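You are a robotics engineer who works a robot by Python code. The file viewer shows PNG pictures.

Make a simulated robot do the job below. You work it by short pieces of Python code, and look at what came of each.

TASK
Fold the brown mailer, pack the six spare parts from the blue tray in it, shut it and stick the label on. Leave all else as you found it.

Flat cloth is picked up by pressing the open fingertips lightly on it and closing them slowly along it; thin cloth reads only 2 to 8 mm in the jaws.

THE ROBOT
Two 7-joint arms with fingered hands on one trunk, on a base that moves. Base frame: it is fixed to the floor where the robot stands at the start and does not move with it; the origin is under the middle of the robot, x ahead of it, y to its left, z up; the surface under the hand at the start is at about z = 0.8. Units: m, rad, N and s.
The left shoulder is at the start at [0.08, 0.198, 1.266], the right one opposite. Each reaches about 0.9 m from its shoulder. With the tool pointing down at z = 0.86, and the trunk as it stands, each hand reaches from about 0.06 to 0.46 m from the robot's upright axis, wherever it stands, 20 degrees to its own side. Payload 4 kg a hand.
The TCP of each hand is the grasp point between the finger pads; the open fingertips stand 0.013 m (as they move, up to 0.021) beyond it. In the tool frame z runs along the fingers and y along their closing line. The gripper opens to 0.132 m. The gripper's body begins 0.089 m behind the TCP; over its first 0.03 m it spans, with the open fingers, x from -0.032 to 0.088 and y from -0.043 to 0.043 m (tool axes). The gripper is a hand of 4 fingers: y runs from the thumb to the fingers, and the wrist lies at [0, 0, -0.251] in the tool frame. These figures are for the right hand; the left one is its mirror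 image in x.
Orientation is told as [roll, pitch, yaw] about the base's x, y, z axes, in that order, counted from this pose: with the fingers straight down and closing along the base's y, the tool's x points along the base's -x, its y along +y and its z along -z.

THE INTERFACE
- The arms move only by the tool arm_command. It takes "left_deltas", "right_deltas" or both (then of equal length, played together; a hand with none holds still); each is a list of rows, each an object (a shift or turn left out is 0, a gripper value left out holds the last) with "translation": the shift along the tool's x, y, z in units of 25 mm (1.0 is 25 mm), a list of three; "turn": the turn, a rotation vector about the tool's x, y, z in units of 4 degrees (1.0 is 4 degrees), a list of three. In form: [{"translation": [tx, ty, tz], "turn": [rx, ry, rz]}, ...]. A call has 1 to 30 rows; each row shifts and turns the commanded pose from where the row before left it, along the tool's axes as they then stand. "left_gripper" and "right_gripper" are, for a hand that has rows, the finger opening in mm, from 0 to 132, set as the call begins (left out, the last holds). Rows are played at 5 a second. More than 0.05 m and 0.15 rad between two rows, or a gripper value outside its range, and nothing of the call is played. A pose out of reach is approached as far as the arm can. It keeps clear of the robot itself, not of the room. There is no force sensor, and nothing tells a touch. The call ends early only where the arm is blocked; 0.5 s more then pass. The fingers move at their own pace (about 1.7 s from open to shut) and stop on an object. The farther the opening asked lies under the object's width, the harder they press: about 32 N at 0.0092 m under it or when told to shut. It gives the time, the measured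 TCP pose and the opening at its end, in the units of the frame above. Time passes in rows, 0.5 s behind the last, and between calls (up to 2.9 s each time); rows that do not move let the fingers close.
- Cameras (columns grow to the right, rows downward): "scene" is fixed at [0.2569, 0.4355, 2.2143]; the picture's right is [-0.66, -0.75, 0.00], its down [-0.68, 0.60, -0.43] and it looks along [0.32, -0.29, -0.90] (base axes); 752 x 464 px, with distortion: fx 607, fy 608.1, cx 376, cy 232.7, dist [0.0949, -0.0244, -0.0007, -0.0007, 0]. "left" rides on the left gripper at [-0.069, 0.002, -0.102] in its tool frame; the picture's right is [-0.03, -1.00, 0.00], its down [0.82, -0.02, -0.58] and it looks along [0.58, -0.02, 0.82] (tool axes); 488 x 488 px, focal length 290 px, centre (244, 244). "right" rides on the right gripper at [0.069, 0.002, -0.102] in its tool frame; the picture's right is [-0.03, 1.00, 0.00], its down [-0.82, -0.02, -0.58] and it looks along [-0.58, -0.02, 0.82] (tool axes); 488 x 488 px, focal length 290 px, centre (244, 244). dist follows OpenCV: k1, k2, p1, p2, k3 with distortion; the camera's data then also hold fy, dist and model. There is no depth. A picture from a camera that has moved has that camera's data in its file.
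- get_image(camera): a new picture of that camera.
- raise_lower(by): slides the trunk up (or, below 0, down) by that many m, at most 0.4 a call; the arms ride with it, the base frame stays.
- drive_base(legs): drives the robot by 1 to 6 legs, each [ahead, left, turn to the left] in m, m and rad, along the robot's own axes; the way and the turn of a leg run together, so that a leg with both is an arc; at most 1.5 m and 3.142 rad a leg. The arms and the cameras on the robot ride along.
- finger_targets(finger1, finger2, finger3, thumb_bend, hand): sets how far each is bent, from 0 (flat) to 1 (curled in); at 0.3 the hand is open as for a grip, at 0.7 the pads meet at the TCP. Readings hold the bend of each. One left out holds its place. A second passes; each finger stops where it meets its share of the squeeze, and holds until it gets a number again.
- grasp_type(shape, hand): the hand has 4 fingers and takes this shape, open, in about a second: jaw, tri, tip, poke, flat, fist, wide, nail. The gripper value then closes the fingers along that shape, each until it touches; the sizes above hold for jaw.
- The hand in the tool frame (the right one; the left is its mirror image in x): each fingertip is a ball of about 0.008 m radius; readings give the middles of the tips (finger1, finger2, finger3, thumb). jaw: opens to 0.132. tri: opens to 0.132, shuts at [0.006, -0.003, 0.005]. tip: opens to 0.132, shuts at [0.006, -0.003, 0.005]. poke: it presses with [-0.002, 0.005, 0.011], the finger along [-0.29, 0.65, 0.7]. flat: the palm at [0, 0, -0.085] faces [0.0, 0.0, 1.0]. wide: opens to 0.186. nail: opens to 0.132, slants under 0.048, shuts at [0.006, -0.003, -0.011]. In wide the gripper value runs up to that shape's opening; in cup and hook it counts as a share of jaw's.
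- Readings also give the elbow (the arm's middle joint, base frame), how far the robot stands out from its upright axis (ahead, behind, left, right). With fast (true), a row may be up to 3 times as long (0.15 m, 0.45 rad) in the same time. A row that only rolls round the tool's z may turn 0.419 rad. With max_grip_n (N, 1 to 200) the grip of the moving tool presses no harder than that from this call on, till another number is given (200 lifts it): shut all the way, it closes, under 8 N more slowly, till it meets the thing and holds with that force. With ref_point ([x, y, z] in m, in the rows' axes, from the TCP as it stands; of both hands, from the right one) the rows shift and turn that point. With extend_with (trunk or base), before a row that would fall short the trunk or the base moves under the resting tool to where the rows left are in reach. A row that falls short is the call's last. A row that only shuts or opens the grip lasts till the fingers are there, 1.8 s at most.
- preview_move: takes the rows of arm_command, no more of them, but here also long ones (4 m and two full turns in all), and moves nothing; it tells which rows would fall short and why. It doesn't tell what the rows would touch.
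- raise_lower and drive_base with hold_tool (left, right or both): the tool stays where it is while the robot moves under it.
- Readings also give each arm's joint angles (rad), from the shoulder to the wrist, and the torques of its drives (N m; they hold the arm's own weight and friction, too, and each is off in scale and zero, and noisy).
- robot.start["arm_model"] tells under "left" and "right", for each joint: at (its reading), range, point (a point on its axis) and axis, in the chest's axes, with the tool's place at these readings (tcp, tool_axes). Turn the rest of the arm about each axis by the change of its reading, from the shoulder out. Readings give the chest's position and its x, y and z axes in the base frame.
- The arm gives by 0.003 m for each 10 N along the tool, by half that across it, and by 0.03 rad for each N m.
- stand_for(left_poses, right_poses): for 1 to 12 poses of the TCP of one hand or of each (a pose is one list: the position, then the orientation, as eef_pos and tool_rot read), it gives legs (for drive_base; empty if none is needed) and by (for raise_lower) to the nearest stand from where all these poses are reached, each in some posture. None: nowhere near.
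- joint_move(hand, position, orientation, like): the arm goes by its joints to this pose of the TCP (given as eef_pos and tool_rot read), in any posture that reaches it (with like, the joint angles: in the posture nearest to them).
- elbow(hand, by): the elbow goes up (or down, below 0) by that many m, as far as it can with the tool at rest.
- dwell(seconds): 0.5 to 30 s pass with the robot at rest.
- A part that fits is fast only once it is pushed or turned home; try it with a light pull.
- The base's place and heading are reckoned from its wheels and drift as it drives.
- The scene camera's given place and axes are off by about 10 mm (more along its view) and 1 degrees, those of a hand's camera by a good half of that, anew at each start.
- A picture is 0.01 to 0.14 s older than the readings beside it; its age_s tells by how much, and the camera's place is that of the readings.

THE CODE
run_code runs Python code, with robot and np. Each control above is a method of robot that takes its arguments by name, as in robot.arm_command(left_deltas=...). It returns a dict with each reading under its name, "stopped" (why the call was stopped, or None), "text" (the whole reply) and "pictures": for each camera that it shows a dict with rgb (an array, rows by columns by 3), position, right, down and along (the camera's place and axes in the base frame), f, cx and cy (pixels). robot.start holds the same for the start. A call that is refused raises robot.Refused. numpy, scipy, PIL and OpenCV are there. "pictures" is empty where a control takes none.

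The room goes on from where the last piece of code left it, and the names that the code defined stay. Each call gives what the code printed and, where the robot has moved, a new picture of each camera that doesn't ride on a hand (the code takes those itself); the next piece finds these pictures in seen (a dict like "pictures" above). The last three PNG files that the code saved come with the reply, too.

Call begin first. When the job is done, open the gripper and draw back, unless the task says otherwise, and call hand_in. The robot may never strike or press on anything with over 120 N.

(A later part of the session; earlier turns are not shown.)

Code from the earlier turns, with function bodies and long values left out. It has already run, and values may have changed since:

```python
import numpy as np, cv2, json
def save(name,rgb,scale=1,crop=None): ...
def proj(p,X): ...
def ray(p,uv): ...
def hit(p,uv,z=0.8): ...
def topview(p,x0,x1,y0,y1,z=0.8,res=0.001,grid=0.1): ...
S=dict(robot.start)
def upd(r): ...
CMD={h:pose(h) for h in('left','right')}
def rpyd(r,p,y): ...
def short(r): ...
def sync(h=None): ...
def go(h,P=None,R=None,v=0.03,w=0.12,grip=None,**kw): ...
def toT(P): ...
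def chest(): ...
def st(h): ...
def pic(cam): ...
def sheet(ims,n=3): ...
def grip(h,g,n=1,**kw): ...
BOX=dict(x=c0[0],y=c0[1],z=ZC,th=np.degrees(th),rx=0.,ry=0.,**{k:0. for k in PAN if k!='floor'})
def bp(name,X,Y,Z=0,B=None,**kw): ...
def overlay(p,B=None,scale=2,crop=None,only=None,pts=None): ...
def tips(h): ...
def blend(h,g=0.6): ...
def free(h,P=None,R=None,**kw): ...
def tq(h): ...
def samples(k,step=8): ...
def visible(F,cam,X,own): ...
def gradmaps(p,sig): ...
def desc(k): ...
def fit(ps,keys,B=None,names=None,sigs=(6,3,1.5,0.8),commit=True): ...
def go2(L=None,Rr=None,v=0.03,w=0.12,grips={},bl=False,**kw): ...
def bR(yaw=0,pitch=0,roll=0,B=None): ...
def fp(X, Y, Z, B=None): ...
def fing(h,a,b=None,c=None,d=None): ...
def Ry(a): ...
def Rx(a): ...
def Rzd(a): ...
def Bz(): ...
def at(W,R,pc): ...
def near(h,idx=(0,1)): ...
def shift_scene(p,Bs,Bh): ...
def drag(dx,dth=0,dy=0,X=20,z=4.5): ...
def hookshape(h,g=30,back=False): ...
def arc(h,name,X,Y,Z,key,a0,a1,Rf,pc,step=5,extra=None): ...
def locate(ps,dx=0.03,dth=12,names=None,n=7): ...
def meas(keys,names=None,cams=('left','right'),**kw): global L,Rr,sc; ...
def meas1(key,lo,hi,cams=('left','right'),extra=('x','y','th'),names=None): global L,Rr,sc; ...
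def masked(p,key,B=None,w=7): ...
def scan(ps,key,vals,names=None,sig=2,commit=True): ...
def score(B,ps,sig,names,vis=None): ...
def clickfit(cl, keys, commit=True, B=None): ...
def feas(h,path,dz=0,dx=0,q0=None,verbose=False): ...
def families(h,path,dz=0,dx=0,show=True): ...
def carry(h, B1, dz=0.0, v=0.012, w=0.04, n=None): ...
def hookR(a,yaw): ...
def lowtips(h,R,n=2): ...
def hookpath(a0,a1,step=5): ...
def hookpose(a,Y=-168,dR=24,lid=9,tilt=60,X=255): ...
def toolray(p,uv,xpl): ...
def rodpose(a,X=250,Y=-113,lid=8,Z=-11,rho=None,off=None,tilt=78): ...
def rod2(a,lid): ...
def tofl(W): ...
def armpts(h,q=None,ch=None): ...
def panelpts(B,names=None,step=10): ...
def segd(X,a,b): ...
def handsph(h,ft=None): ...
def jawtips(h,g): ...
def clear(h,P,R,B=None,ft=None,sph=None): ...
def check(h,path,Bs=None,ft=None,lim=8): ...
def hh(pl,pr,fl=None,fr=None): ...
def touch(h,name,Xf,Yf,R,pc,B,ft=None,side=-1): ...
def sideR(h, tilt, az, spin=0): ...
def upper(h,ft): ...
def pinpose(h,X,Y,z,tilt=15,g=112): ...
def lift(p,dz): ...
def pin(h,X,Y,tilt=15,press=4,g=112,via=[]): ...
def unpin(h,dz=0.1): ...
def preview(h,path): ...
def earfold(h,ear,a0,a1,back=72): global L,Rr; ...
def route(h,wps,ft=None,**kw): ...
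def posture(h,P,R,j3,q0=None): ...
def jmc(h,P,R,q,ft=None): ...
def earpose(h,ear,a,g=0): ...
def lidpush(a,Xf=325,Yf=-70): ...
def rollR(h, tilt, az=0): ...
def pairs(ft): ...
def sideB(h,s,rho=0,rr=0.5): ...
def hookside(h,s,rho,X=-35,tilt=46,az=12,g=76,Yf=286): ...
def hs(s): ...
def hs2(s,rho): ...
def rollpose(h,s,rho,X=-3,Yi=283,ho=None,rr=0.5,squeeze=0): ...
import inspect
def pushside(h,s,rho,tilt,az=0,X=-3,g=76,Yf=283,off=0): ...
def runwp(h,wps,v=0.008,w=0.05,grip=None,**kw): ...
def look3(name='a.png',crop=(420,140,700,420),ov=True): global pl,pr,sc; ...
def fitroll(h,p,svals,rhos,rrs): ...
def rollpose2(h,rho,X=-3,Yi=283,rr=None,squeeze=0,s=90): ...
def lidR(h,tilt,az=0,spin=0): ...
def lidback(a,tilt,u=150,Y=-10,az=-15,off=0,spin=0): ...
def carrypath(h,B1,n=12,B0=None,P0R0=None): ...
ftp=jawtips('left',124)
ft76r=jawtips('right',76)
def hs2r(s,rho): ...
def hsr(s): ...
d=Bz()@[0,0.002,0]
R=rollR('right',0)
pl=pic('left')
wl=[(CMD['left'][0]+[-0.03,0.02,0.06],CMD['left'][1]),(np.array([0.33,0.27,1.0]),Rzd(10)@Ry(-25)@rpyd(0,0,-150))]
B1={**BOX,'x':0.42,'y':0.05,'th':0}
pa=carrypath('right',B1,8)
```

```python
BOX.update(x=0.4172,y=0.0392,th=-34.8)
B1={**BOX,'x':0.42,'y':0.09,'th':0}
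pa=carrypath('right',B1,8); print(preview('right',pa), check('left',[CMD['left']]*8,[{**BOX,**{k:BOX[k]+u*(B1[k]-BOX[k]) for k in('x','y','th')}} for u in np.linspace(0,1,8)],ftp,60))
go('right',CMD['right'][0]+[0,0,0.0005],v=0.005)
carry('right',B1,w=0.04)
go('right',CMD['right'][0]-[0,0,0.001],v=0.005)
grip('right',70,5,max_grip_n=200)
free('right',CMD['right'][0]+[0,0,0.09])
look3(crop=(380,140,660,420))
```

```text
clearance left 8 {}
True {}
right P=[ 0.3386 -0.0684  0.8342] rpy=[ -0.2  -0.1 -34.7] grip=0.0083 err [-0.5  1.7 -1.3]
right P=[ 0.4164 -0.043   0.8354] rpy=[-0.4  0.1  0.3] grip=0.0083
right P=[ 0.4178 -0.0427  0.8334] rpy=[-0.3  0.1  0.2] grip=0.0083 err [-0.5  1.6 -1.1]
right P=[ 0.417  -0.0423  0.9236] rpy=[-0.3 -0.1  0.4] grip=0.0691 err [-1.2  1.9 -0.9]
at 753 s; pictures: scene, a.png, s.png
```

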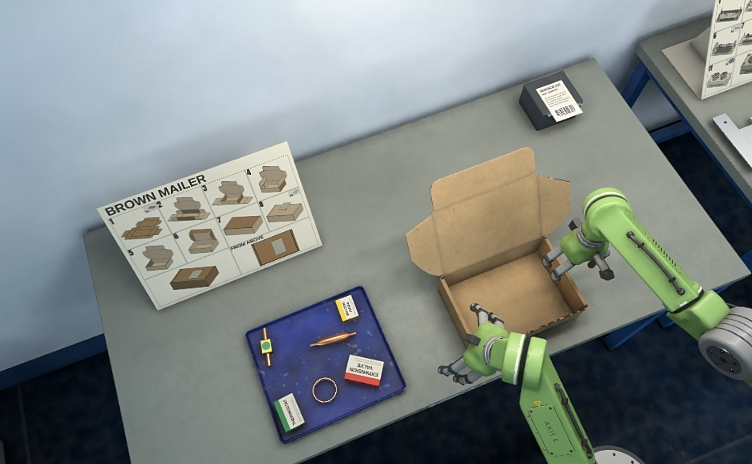

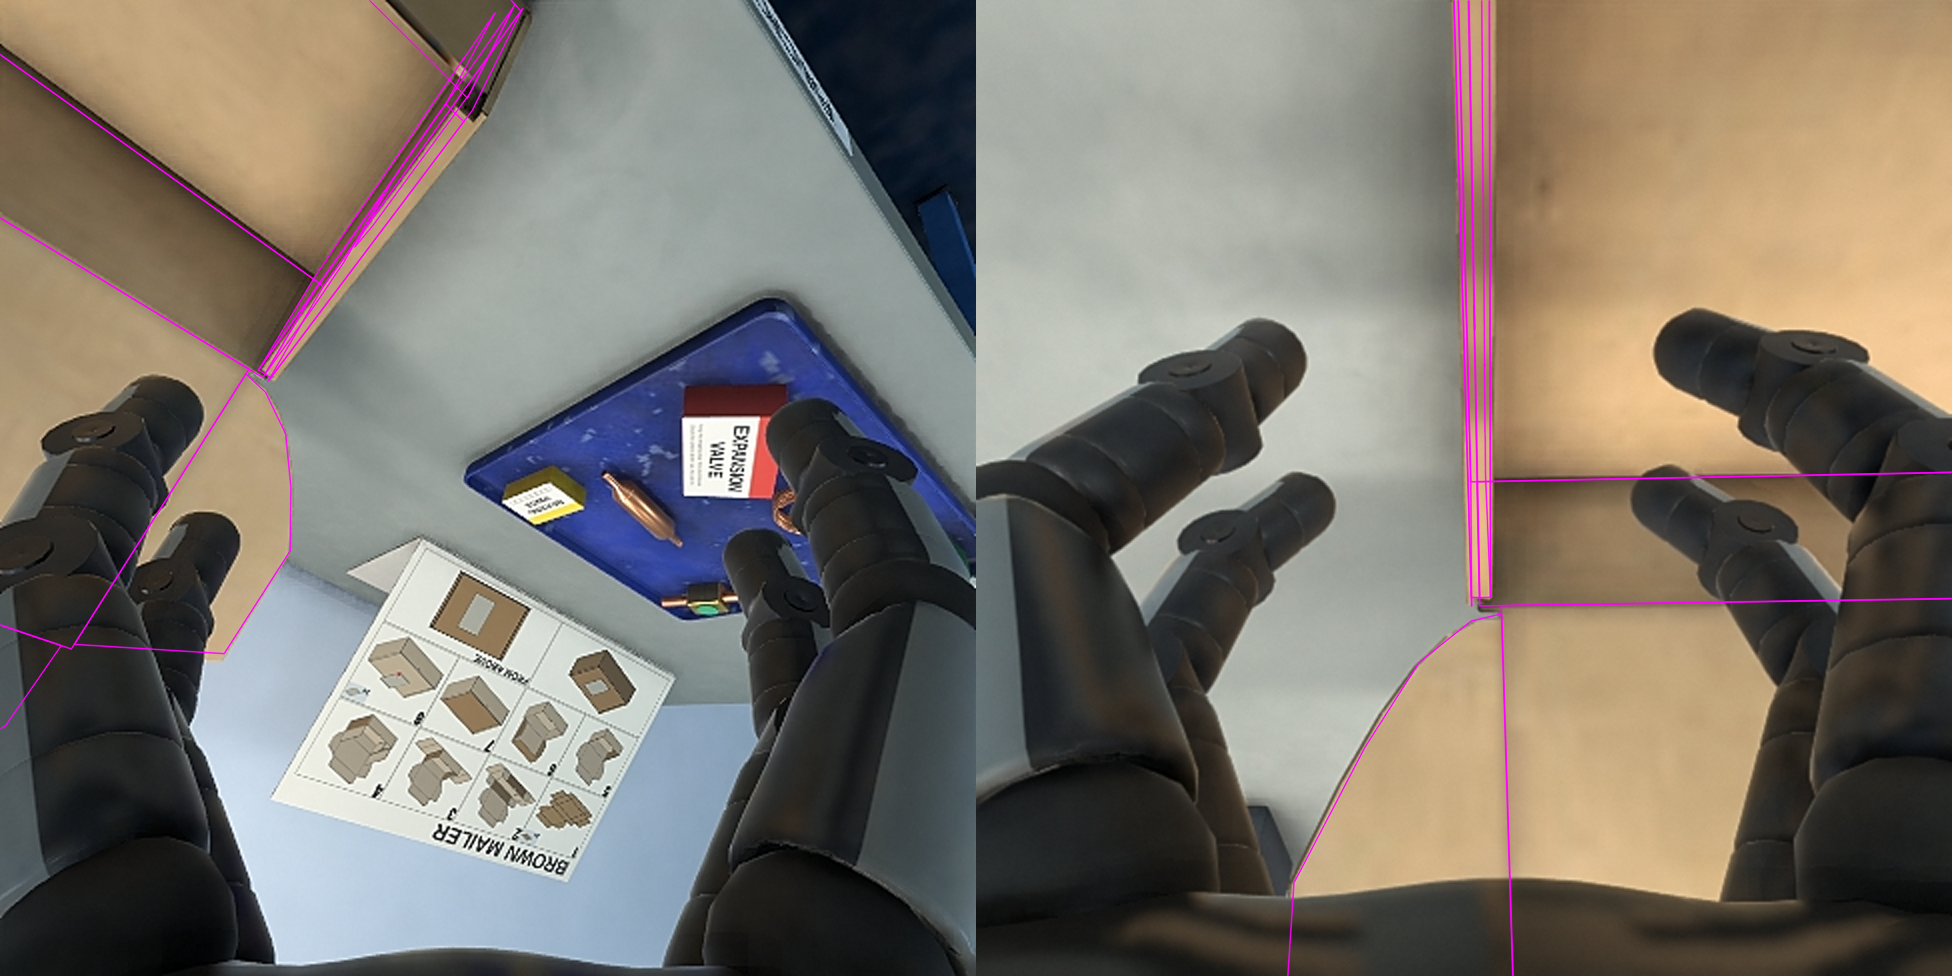

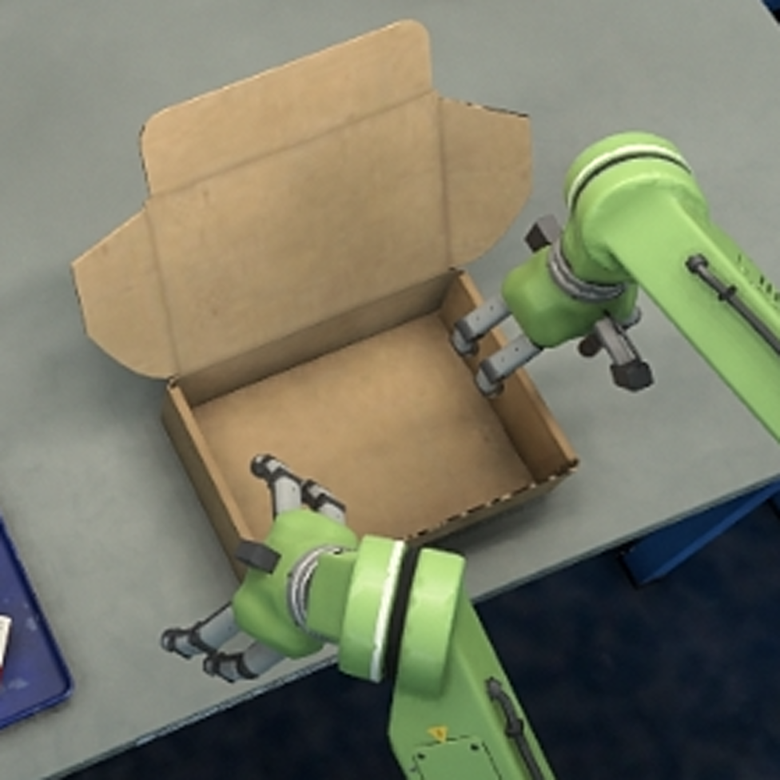

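```python
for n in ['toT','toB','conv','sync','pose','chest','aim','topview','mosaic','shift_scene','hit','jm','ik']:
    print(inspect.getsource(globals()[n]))
print({k:v for k,v in S.items() if not k.startswith('left') and not k.startswith('right') and k!='text'})
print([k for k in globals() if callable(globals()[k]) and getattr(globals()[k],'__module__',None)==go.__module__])
```

```text
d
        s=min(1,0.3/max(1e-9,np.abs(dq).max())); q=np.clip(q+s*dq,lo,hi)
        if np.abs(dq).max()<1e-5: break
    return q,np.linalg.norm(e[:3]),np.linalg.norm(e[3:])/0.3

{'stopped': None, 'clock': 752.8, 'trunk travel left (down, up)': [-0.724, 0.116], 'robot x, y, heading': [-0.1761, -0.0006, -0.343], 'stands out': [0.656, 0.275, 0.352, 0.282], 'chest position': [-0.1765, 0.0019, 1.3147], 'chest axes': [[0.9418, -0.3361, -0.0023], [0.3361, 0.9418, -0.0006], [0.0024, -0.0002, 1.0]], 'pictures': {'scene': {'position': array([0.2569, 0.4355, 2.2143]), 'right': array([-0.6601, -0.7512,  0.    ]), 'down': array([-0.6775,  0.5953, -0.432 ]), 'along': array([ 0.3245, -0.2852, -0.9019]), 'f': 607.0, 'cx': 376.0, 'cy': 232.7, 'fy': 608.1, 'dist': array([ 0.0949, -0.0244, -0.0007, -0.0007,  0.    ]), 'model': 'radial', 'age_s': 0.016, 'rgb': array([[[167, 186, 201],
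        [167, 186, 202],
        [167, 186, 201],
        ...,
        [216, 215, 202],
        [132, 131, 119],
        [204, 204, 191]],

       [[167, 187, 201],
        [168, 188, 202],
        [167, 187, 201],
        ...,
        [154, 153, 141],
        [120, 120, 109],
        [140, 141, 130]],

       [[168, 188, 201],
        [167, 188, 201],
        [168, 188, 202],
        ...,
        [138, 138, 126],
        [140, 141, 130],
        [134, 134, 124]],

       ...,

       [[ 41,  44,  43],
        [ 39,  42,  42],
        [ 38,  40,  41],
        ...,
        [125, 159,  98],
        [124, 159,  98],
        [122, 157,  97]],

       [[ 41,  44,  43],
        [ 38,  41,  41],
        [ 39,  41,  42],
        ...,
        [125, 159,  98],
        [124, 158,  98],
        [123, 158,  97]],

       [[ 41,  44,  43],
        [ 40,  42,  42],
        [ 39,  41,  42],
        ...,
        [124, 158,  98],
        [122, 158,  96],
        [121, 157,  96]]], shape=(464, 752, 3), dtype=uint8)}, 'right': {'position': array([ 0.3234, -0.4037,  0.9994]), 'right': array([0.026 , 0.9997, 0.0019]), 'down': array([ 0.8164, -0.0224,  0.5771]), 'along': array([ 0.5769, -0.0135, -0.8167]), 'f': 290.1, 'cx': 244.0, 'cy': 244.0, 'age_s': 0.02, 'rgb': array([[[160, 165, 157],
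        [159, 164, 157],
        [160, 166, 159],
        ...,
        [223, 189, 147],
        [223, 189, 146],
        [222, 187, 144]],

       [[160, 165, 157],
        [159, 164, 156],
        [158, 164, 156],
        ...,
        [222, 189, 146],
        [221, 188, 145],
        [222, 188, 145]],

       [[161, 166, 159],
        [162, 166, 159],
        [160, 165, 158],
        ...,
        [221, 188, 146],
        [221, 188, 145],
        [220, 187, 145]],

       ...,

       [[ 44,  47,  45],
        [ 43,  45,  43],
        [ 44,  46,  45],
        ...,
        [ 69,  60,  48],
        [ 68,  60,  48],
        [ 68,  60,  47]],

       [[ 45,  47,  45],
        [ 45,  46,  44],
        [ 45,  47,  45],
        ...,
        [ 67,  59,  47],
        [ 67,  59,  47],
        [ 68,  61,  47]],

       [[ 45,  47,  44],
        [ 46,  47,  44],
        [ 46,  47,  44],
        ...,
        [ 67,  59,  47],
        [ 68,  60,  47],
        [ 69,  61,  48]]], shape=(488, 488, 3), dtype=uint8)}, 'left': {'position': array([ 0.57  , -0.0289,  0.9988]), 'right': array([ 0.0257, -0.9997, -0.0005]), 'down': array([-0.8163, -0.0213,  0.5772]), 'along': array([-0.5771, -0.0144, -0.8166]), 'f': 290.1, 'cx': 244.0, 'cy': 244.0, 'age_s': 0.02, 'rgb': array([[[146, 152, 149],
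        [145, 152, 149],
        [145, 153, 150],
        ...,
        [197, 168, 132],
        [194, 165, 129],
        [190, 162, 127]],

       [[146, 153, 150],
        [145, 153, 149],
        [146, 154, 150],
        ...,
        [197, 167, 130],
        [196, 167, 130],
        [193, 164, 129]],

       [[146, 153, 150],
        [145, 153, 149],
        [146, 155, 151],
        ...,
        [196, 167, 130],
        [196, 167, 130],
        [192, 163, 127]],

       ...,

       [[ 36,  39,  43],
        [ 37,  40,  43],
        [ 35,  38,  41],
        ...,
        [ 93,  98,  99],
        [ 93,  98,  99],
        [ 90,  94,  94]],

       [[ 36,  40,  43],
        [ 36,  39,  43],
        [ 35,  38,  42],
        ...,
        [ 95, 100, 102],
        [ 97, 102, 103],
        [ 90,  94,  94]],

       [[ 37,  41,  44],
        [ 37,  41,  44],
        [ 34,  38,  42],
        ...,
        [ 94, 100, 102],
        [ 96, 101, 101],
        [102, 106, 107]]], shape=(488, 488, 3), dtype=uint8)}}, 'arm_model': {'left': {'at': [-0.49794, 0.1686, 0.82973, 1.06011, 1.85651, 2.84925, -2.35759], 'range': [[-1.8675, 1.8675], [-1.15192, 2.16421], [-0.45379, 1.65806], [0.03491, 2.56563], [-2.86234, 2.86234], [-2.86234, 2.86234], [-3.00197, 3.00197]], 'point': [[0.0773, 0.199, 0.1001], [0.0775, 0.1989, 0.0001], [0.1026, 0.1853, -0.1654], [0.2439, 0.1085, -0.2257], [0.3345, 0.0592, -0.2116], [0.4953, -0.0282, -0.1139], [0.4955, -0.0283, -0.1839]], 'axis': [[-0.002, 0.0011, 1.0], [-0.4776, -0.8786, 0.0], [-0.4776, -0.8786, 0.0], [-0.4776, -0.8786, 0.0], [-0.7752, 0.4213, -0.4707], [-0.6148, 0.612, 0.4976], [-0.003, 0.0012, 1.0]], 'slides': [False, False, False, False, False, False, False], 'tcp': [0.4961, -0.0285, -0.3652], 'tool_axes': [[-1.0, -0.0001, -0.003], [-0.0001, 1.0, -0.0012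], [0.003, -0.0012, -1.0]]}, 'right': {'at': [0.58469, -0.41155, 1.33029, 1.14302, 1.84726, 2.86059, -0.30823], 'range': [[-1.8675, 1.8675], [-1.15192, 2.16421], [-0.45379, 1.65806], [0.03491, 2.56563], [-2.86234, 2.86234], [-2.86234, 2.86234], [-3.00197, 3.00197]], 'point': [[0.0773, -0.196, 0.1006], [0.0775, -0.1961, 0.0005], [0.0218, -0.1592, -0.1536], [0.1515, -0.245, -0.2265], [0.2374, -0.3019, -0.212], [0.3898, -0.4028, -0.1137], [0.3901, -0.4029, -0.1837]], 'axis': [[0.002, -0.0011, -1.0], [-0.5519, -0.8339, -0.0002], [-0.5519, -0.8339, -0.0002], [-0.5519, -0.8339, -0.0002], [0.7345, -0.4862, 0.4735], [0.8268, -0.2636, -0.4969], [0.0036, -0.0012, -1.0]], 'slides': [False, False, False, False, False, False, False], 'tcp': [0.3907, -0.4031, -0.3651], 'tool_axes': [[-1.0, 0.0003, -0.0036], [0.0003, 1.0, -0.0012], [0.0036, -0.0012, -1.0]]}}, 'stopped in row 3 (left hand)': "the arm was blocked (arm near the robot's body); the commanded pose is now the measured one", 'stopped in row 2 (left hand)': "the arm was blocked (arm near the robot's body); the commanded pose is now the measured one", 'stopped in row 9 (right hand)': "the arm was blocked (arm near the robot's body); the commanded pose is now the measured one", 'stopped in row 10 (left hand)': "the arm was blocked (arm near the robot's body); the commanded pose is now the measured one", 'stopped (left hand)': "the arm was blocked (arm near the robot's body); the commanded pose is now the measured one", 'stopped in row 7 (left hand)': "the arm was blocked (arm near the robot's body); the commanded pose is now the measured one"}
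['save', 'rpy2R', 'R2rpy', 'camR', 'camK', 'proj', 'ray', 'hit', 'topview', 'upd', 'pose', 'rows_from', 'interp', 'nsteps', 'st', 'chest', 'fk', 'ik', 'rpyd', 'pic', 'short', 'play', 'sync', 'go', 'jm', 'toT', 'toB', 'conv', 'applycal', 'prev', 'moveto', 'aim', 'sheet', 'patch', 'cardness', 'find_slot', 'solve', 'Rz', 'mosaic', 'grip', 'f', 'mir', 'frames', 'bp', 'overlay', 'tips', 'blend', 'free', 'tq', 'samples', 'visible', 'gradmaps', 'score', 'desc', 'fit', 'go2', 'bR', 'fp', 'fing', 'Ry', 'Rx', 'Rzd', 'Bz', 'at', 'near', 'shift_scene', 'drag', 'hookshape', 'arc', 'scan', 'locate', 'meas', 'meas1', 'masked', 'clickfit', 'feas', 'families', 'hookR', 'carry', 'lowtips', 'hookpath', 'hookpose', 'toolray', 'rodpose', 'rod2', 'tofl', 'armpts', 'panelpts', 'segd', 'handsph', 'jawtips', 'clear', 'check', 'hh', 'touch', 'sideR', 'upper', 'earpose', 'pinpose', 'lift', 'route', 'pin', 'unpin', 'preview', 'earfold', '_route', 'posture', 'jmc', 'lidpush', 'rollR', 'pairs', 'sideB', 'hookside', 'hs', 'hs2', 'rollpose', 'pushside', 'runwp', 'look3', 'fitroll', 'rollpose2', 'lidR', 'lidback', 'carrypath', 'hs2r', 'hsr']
at 753 s; pictures: none, as the robot has not moved
```

```python
S.pop('pictures',None)
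```

```text
at 753 s; pictures: none, as the robot has not moved
```

```python
sc=pic('scene'); Bs=fit([sc],['x','y','th'],sigs=(3,1.5,0.8),commit=False)
pl=pic('left'); pr=pic('right'); Bh=fit([pl,pr],['x','y','th'],sigs=(2,1.2,0.8),commit=True)
Rp=Rzd(-20)@Ry(-25)@Rx(25)@rpyd(0,0,0)
ok=route('right',[(np.array([0.38,-0.15,0.96]),Rx(10)@rpyd(0,0,0)),(np.array([0.24,-0.42,0.97]),Rp)],ft76r)
print(S['robot x, y, heading'],toT(np.r_[S['robot x, y, heading'][:2],0]),S['stands out'])
```

```text
fit {'x': 0.4162, 'y': 0.0905, 'th': -0.6} 68.2
fit {'x': 0.4174, 'y': 0.0902, 'th': -0.1} 83.3
  clearance right 15 {}
right P=[ 0.2384 -0.4199  0.9711] rpy=[ 25.1 -24.6 -20.1] grip=0.0691 err [-1.6  0.1  1.1] [ 0.93 -0.52  1.36  1.18  1.51 -2.36 -1.14]
[-0.1761, -0.0006, -0.343] [-0.1744 -0.0027  0.    ] [0.579, 0.275, 0.351, 0.538]
at 756 s; pictures: scene
```

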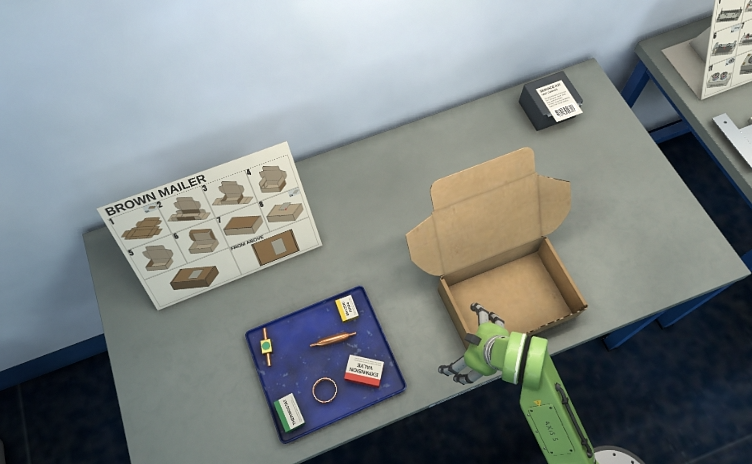

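```python
sc0=pic('scene')
r=upd(robot.drive_base(legs=[[0.0,0.23,0.0],[0.085,0.0,0.0]])); short(r); sync()
print(toT(np.r_[S['robot x, y, heading'][:2],0]),S['robot x, y, heading'],st('left'),st('right'),chest()[0])
look3(crop=(200,140,520,460))
```

```text
[-0.0907  0.2305  0.    ] [-0.0196, 0.1914, -0.344] left P=[0.4186 0.4999 0.9984] rpy=[  12.7   21.7 -137.7] grip=0.1229 right P=[ 0.3271 -0.1873  0.9707] rpy=[ 24.9 -24.5 -19.9] grip=0.0691 [-0.0876  0.2294  1.3085]
at 760 s; pictures: scene, a.png, s.png
```

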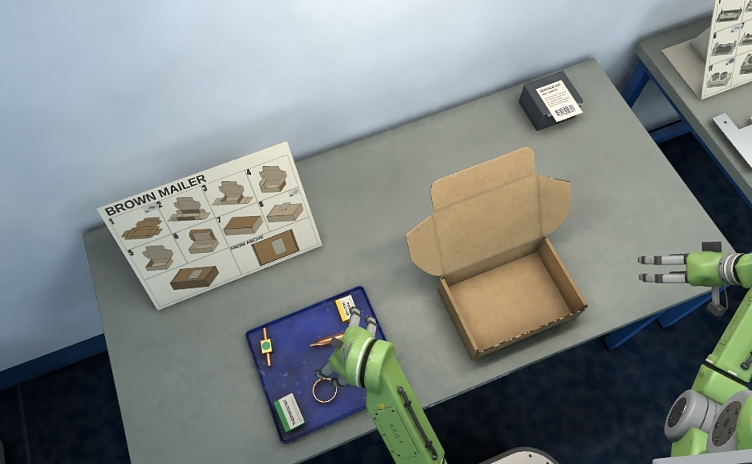

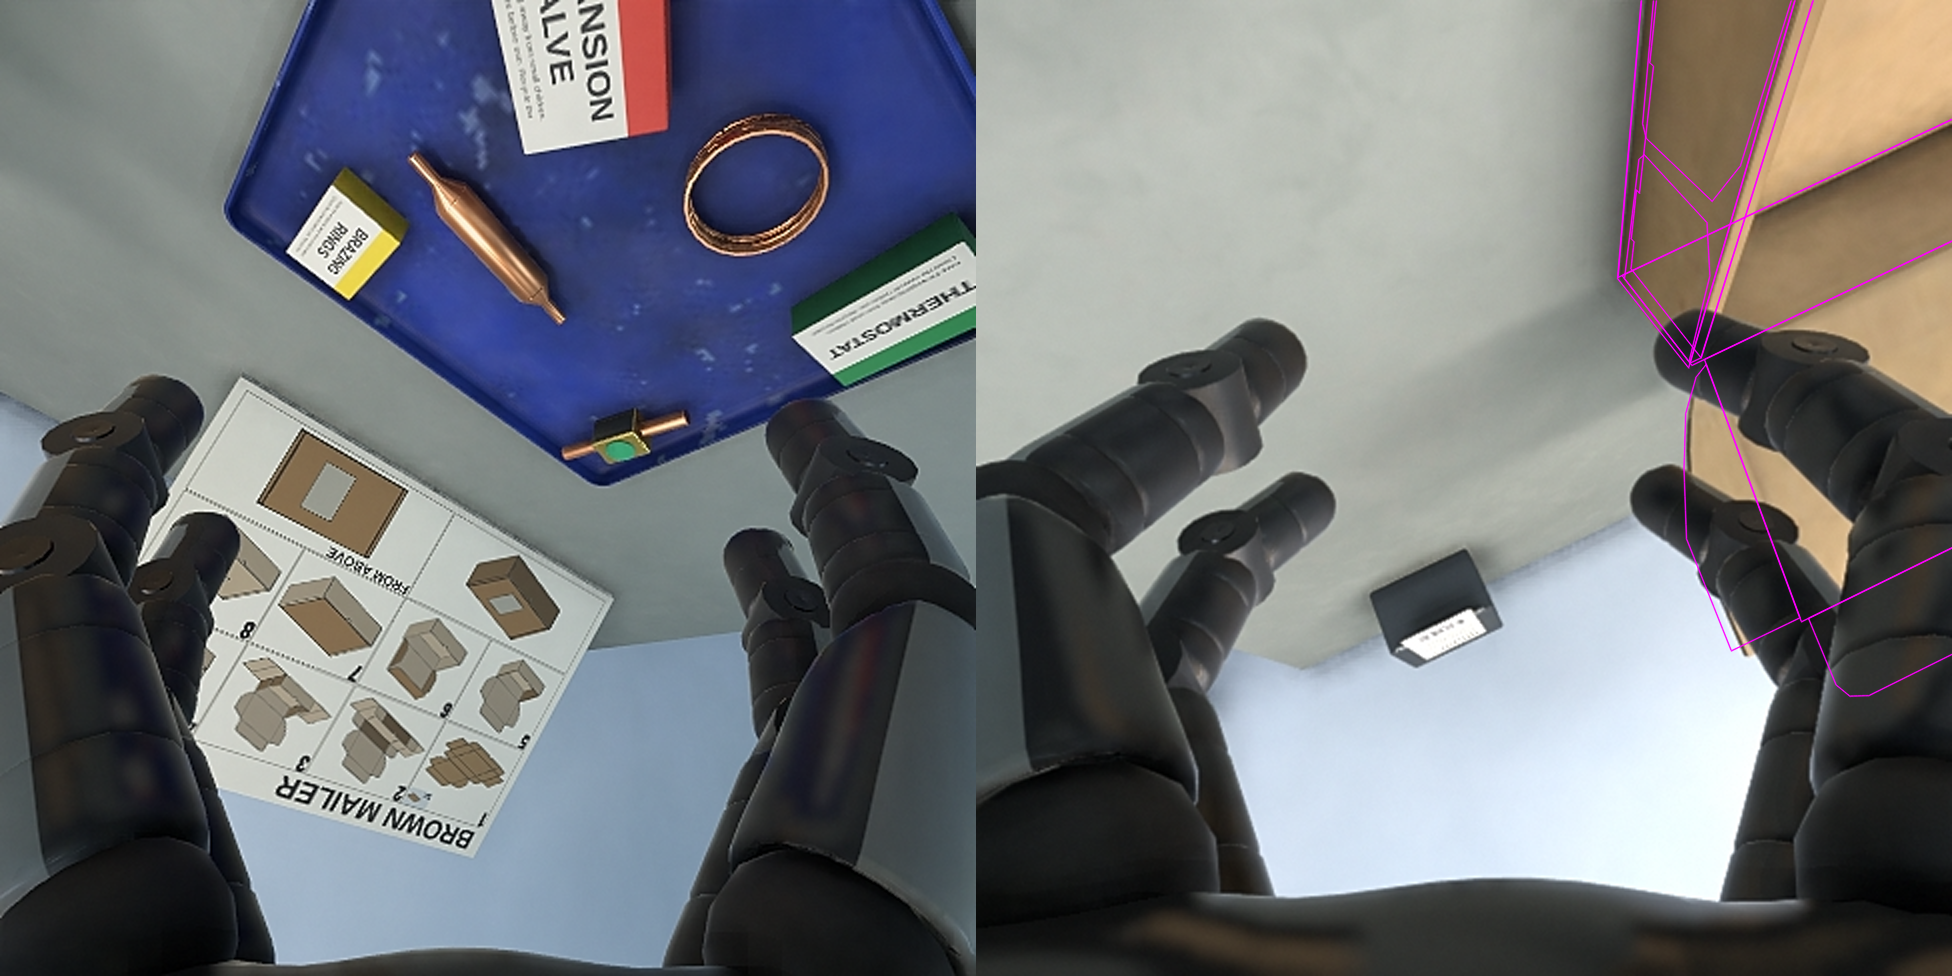

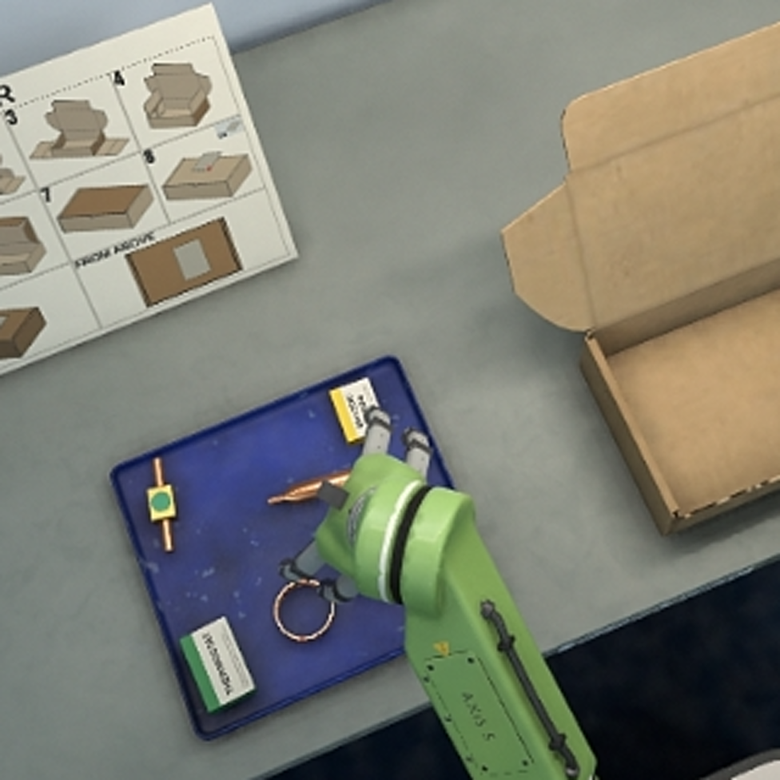

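```python
TV=[pl]
for P,R in [((0.40,0.55,1.0),Ry(-5)@rpyd(0,0,-180)),((0.50,0.55,0.98),Ry(-5)@rpyd(0,0,-180)),((0.52,0.52,0.98),Ry(-30)@rpyd(0,0,-90)),((0.50,0.54,0.98),Ry(-30)@rpyd(0,0,-10))]:
    ok=route('left',[(np.array(P),R)],ftp)
    if ok: TV.append(pic('left'))
save('a.png',sheet([cv2.resize(p['rgb'],(976,976),interpolation=cv2.INTER_CUBIC) for p in TV[1:3]],2))
save('b.png',sheet([cv2.resize(p['rgb'],(976,976),interpolation=cv2.INTER_CUBIC) for p in TV[3:]],2))
```

```text
clearance left 7 {}
left P=[0.3986 0.5511 0.9978] rpy=[   0.2    5.1 -179.9] grip=0.1229 err [-1.4  1.1 -2.2] [ 0.32 -0.29  1.52  0.86  1.14 -2.66 -0.76]
  clearance left 4 {}
left P=[0.5023 0.5506 0.9802] rpy=[   0.2    4.9 -179.9] grip=0.1229 err [2.3 0.6 0.2] [ 0.25  0.23  1.09  0.66  0.96 -2.43 -0.88]
  clearance left 14 {}
left P=[0.5196 0.5203 0.9811] rpy=[ 30.1   0.  -90.1] grip=0.1229 err [-0.4  0.3  1.1] [ 0.23 -0.26  1.34  0.93  0.68 -1.79  0.35]
  clearance left 12 {}
left P=[0.4986 0.5387 0.9815] rpy=[  6.1 -29.8 -11.7] grip=0.1229 err [-1.4 -1.3  1.5] [ 0.29 -0.39  1.51  0.85  0.68 -1.75  1.67]
at 770 s; pictures: scene, a.png, b.png
```

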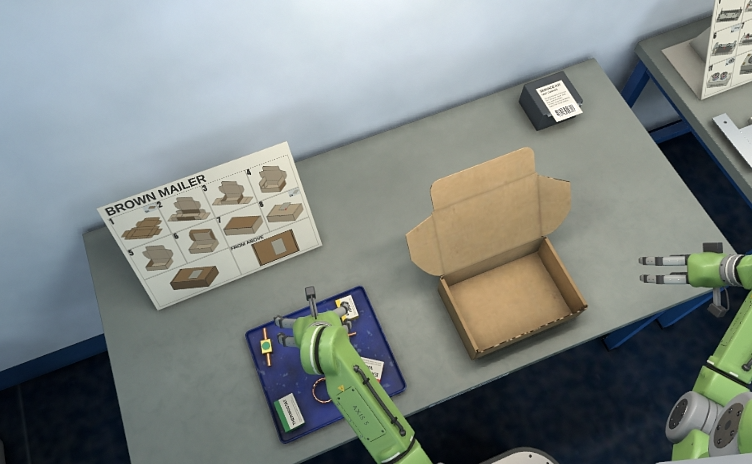

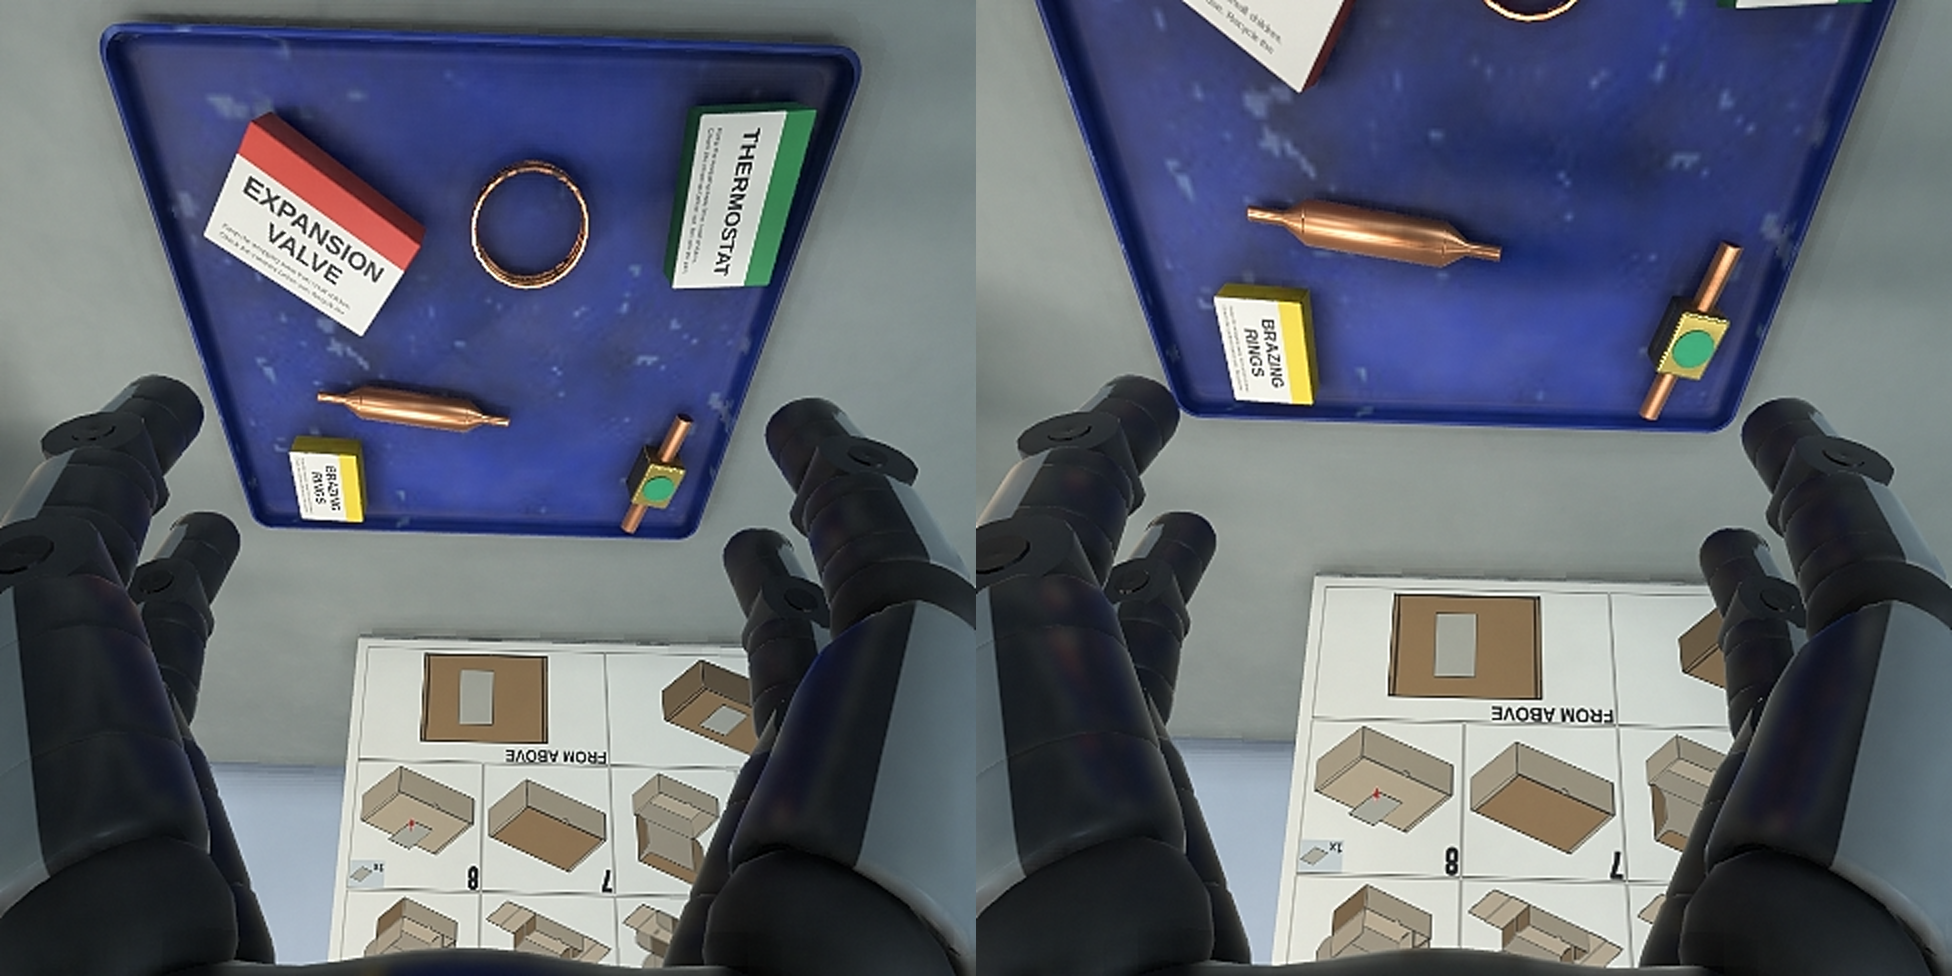

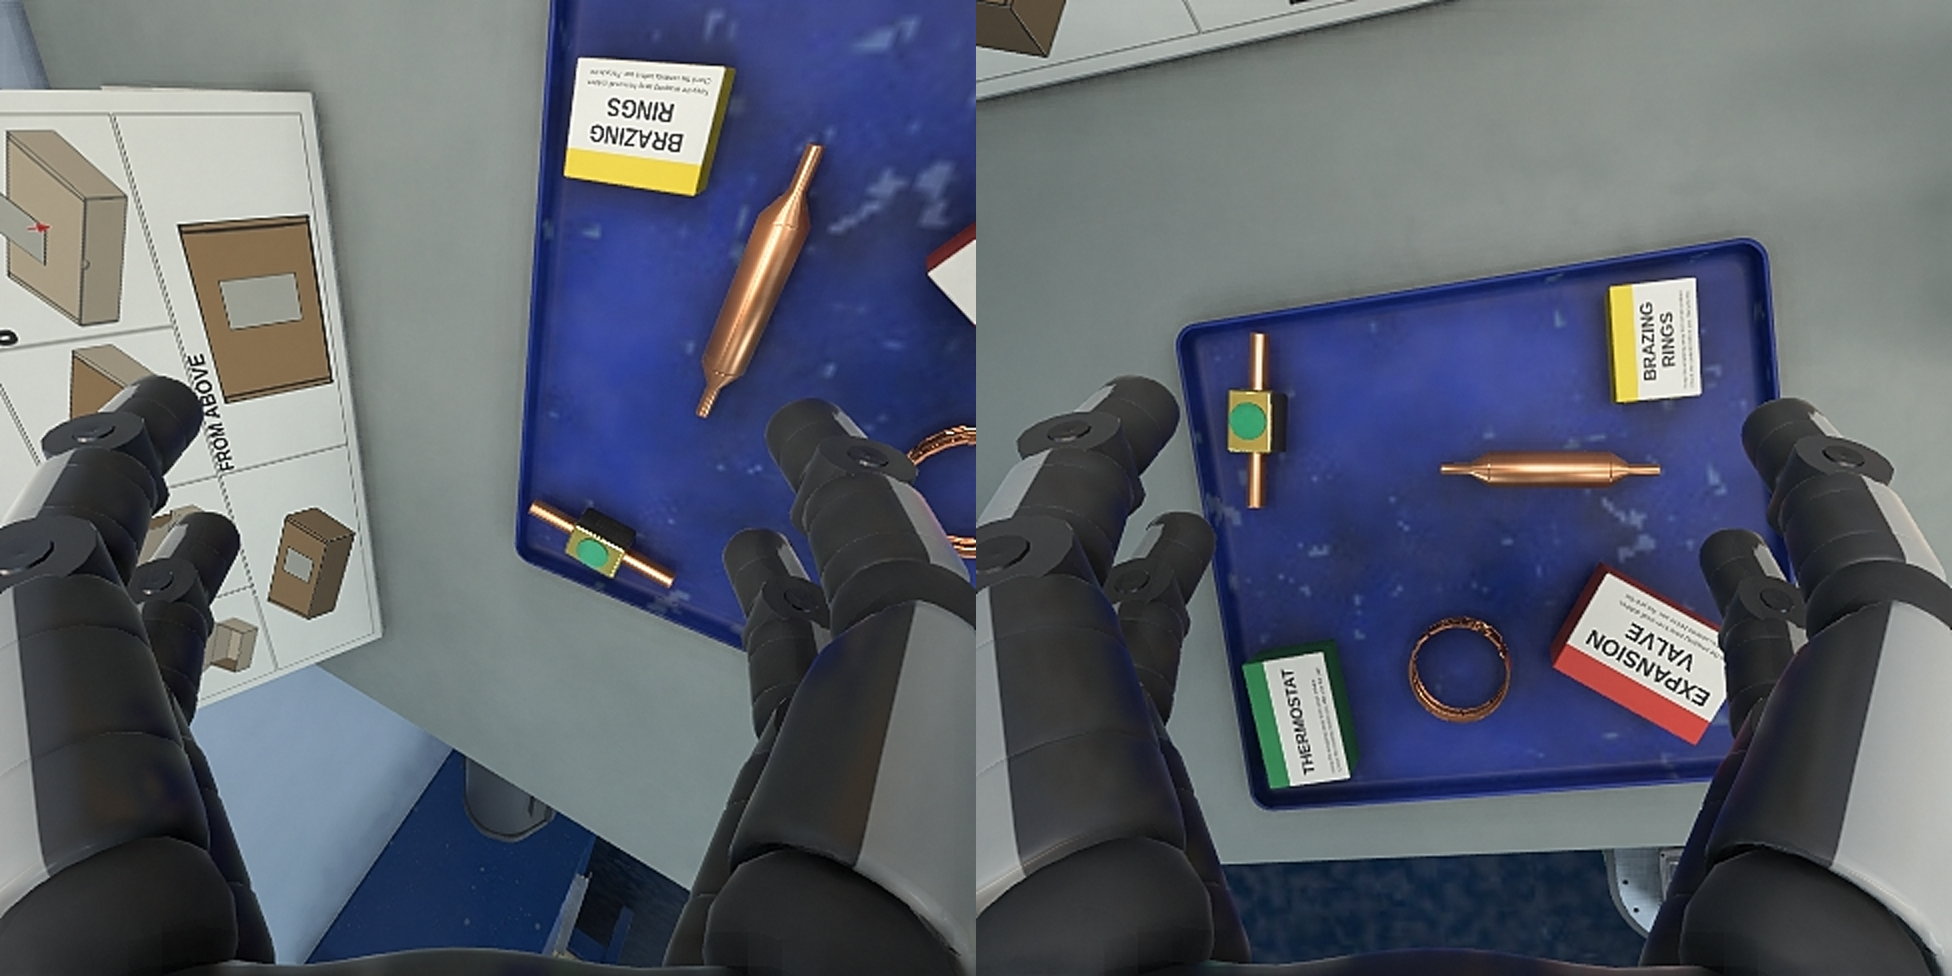

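```python
def tri(obs,V=None,sc_=2):
    V=V or TV; A=np.zeros((3,3)); b=np.zeros(3)
    for i,uv in obs.items():
        p=V[i]; d=ray(p,np.array([[(uv[0]+0.5)/sc_-0.5,(uv[1]+0.5)/sc_-0.5]]))[0]; d/=np.linalg.norm(d); M=np.eye(3)-np.outer(d,d); A+=M; b+=M@p['position']
    X=np.linalg.solve(A,b); e=[np.linalg.norm((proj(V[i],X[None])[0]+0.5)*sc_-0.5-uv) for i,uv in obs.items()]
    return X,np.round(e,1)
OB={'R1':{1:(252,121),4:(720,744)},'R2':{1:(423,246),4:(577,663),0:(667,128)},'R3':{1:(363,335),4:(631,573),0:(526,154),2:(326,91),3:(927,271)},
'G1':{1:(701,114),4:(374,779)},'G2':{1:(817,110),4:(295,787)},'G3':{1:(768,286),4:(267,661),0:(846,386)},'G4':{1:(673,288),4:(346,652),0:(792,338)},
'Y1':{1:(290,452),2:(238,297),3:(726,65),4:(724,394),0:(331,190)},'Y2':{1:(357,455),2:(326,302),3:(695,195),4:(639,402),0:(400,243)},'Y3':{1:(363,522),2:(337,405),3:(564,175),4:(633,286),0:(349,298)},'Y4':{1:(304,519),2:(260,401),3:(579,58),4:(719,279),0:(287,251)},
'Y2b':{1:(361,440),2:(333,289),3:(708,189),0:(407,221)},'Y1b':{1:(295,436),2:(247,284),3:(734,68),0:(346,169)},
'D1':{1:(319,397),2:(272,213),3:(815,146),4:(684,470),0:(413,156)},'D2':{1:(509,422),2:(525,255),3:(702,414),4:(465,469),0:(562,321)},
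'S1':{1:(685,418),2:(756,246),3:(671,581),4:(280,507),0:(688,418)},'S2':{1:(628,530),2:(672,416),3:(532,508),4:(281,334),0:(564,454)},'Sc':{1:(658,489),2:(716,350),3:(592,553),4:(271,421),0:(621,451)},
'C':{1:(530,224),4:(484,669),0:(756,185)},
'Tfl':{1:(692,537),2:(750,428),4:(205,328),3:(520,555)},'Tfr':{1:(256,524),2:(208,412),4:(787,243)},'Tnl':{1:(857,52),4:(283,805)}}
PT={}
for k,o in OB.items():
    PT[k],e=tri(o); print(k,(PT[k]*1000).round(1),e)
PT['R4']=hit(TV[1],np.array([[101.75,117.25]]),PT['R3'][2])[0]; print('R4',PT['R4'])
save('a.png',np.hstack([topview(TV[1],0.28,0.62,0.36,0.72,z=0.803,res=0.0004,grid=0.05),topview(TV[4],0.28,0.62,0.36,0.72,z=0.803,res=0.0004,grid=0.05)]))
```

```text
R1 [351.  454.8 827.3] [4.2 3.4]
R2 [397.2 520.8 824.7] [3.4 4.2 4.4]
R3 [440.9 489.4 826.2] [2.6 4.5 1.5 4.2 4.1]
G1 [343.9 633.9 824.1] [2.  1.5]
G2 [341.5 679.7 822.2] [3.  2.2]
G3 [411.6 685.3 822.1] [1.9 5.7 6.3]
G4 [413.8 639.6 824.1] [1.1 3.8 3.5]
Y1 [521.7 435.2 819.9] [2.  3.  6.2 4.9 1.9]
Y2 [523.5 474.9 817.7] [2.  2.5 3.9 4.1 0.4]
Y3 [579.4 472.2 817.3] [2.3 1.9 3.7 5.  2. ]
Y4 [576.8 432.7 818.7] [3.5 2.4 4.  6.  2.6]
Y2b [522.9 474.7 801.7] [2.9 3.1 5.1 3.8]
Y1b [520.8 435.5 804.1] [1.  1.3 2.5 2.2]
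D1 [486.8 456.3 811.5] [3.  2.1 3.  6.  3.3]
D2 [500.9 566.3 811.4] [1.2 3.  2.9 4.2 1.5]
S1 [493.1 667.8 814.4] [0.4 1.8 1.2 4.5 2.7]
S2 [582.2 650.9 815.5] [1.7 1.2 2.7 3.1 1.4]
Sc [537.7 659.6 825.4] [0.7 1.1 1.8 4.2 2.3]
C [391.2 570.5 807.2] [2.5 3.2 4.7]
Tfl [591.4 696.5 811. ] [2.9 2.6 8.1 4. ]
Tfr [590.9 397.2 811.6] [0.7 4.7 5.7]
Tnl [323.5 694.7 809. ] [1.1 0.8]
R4 [0.3959 0.424  0.8262]
at 770 s; pictures: a.png
```

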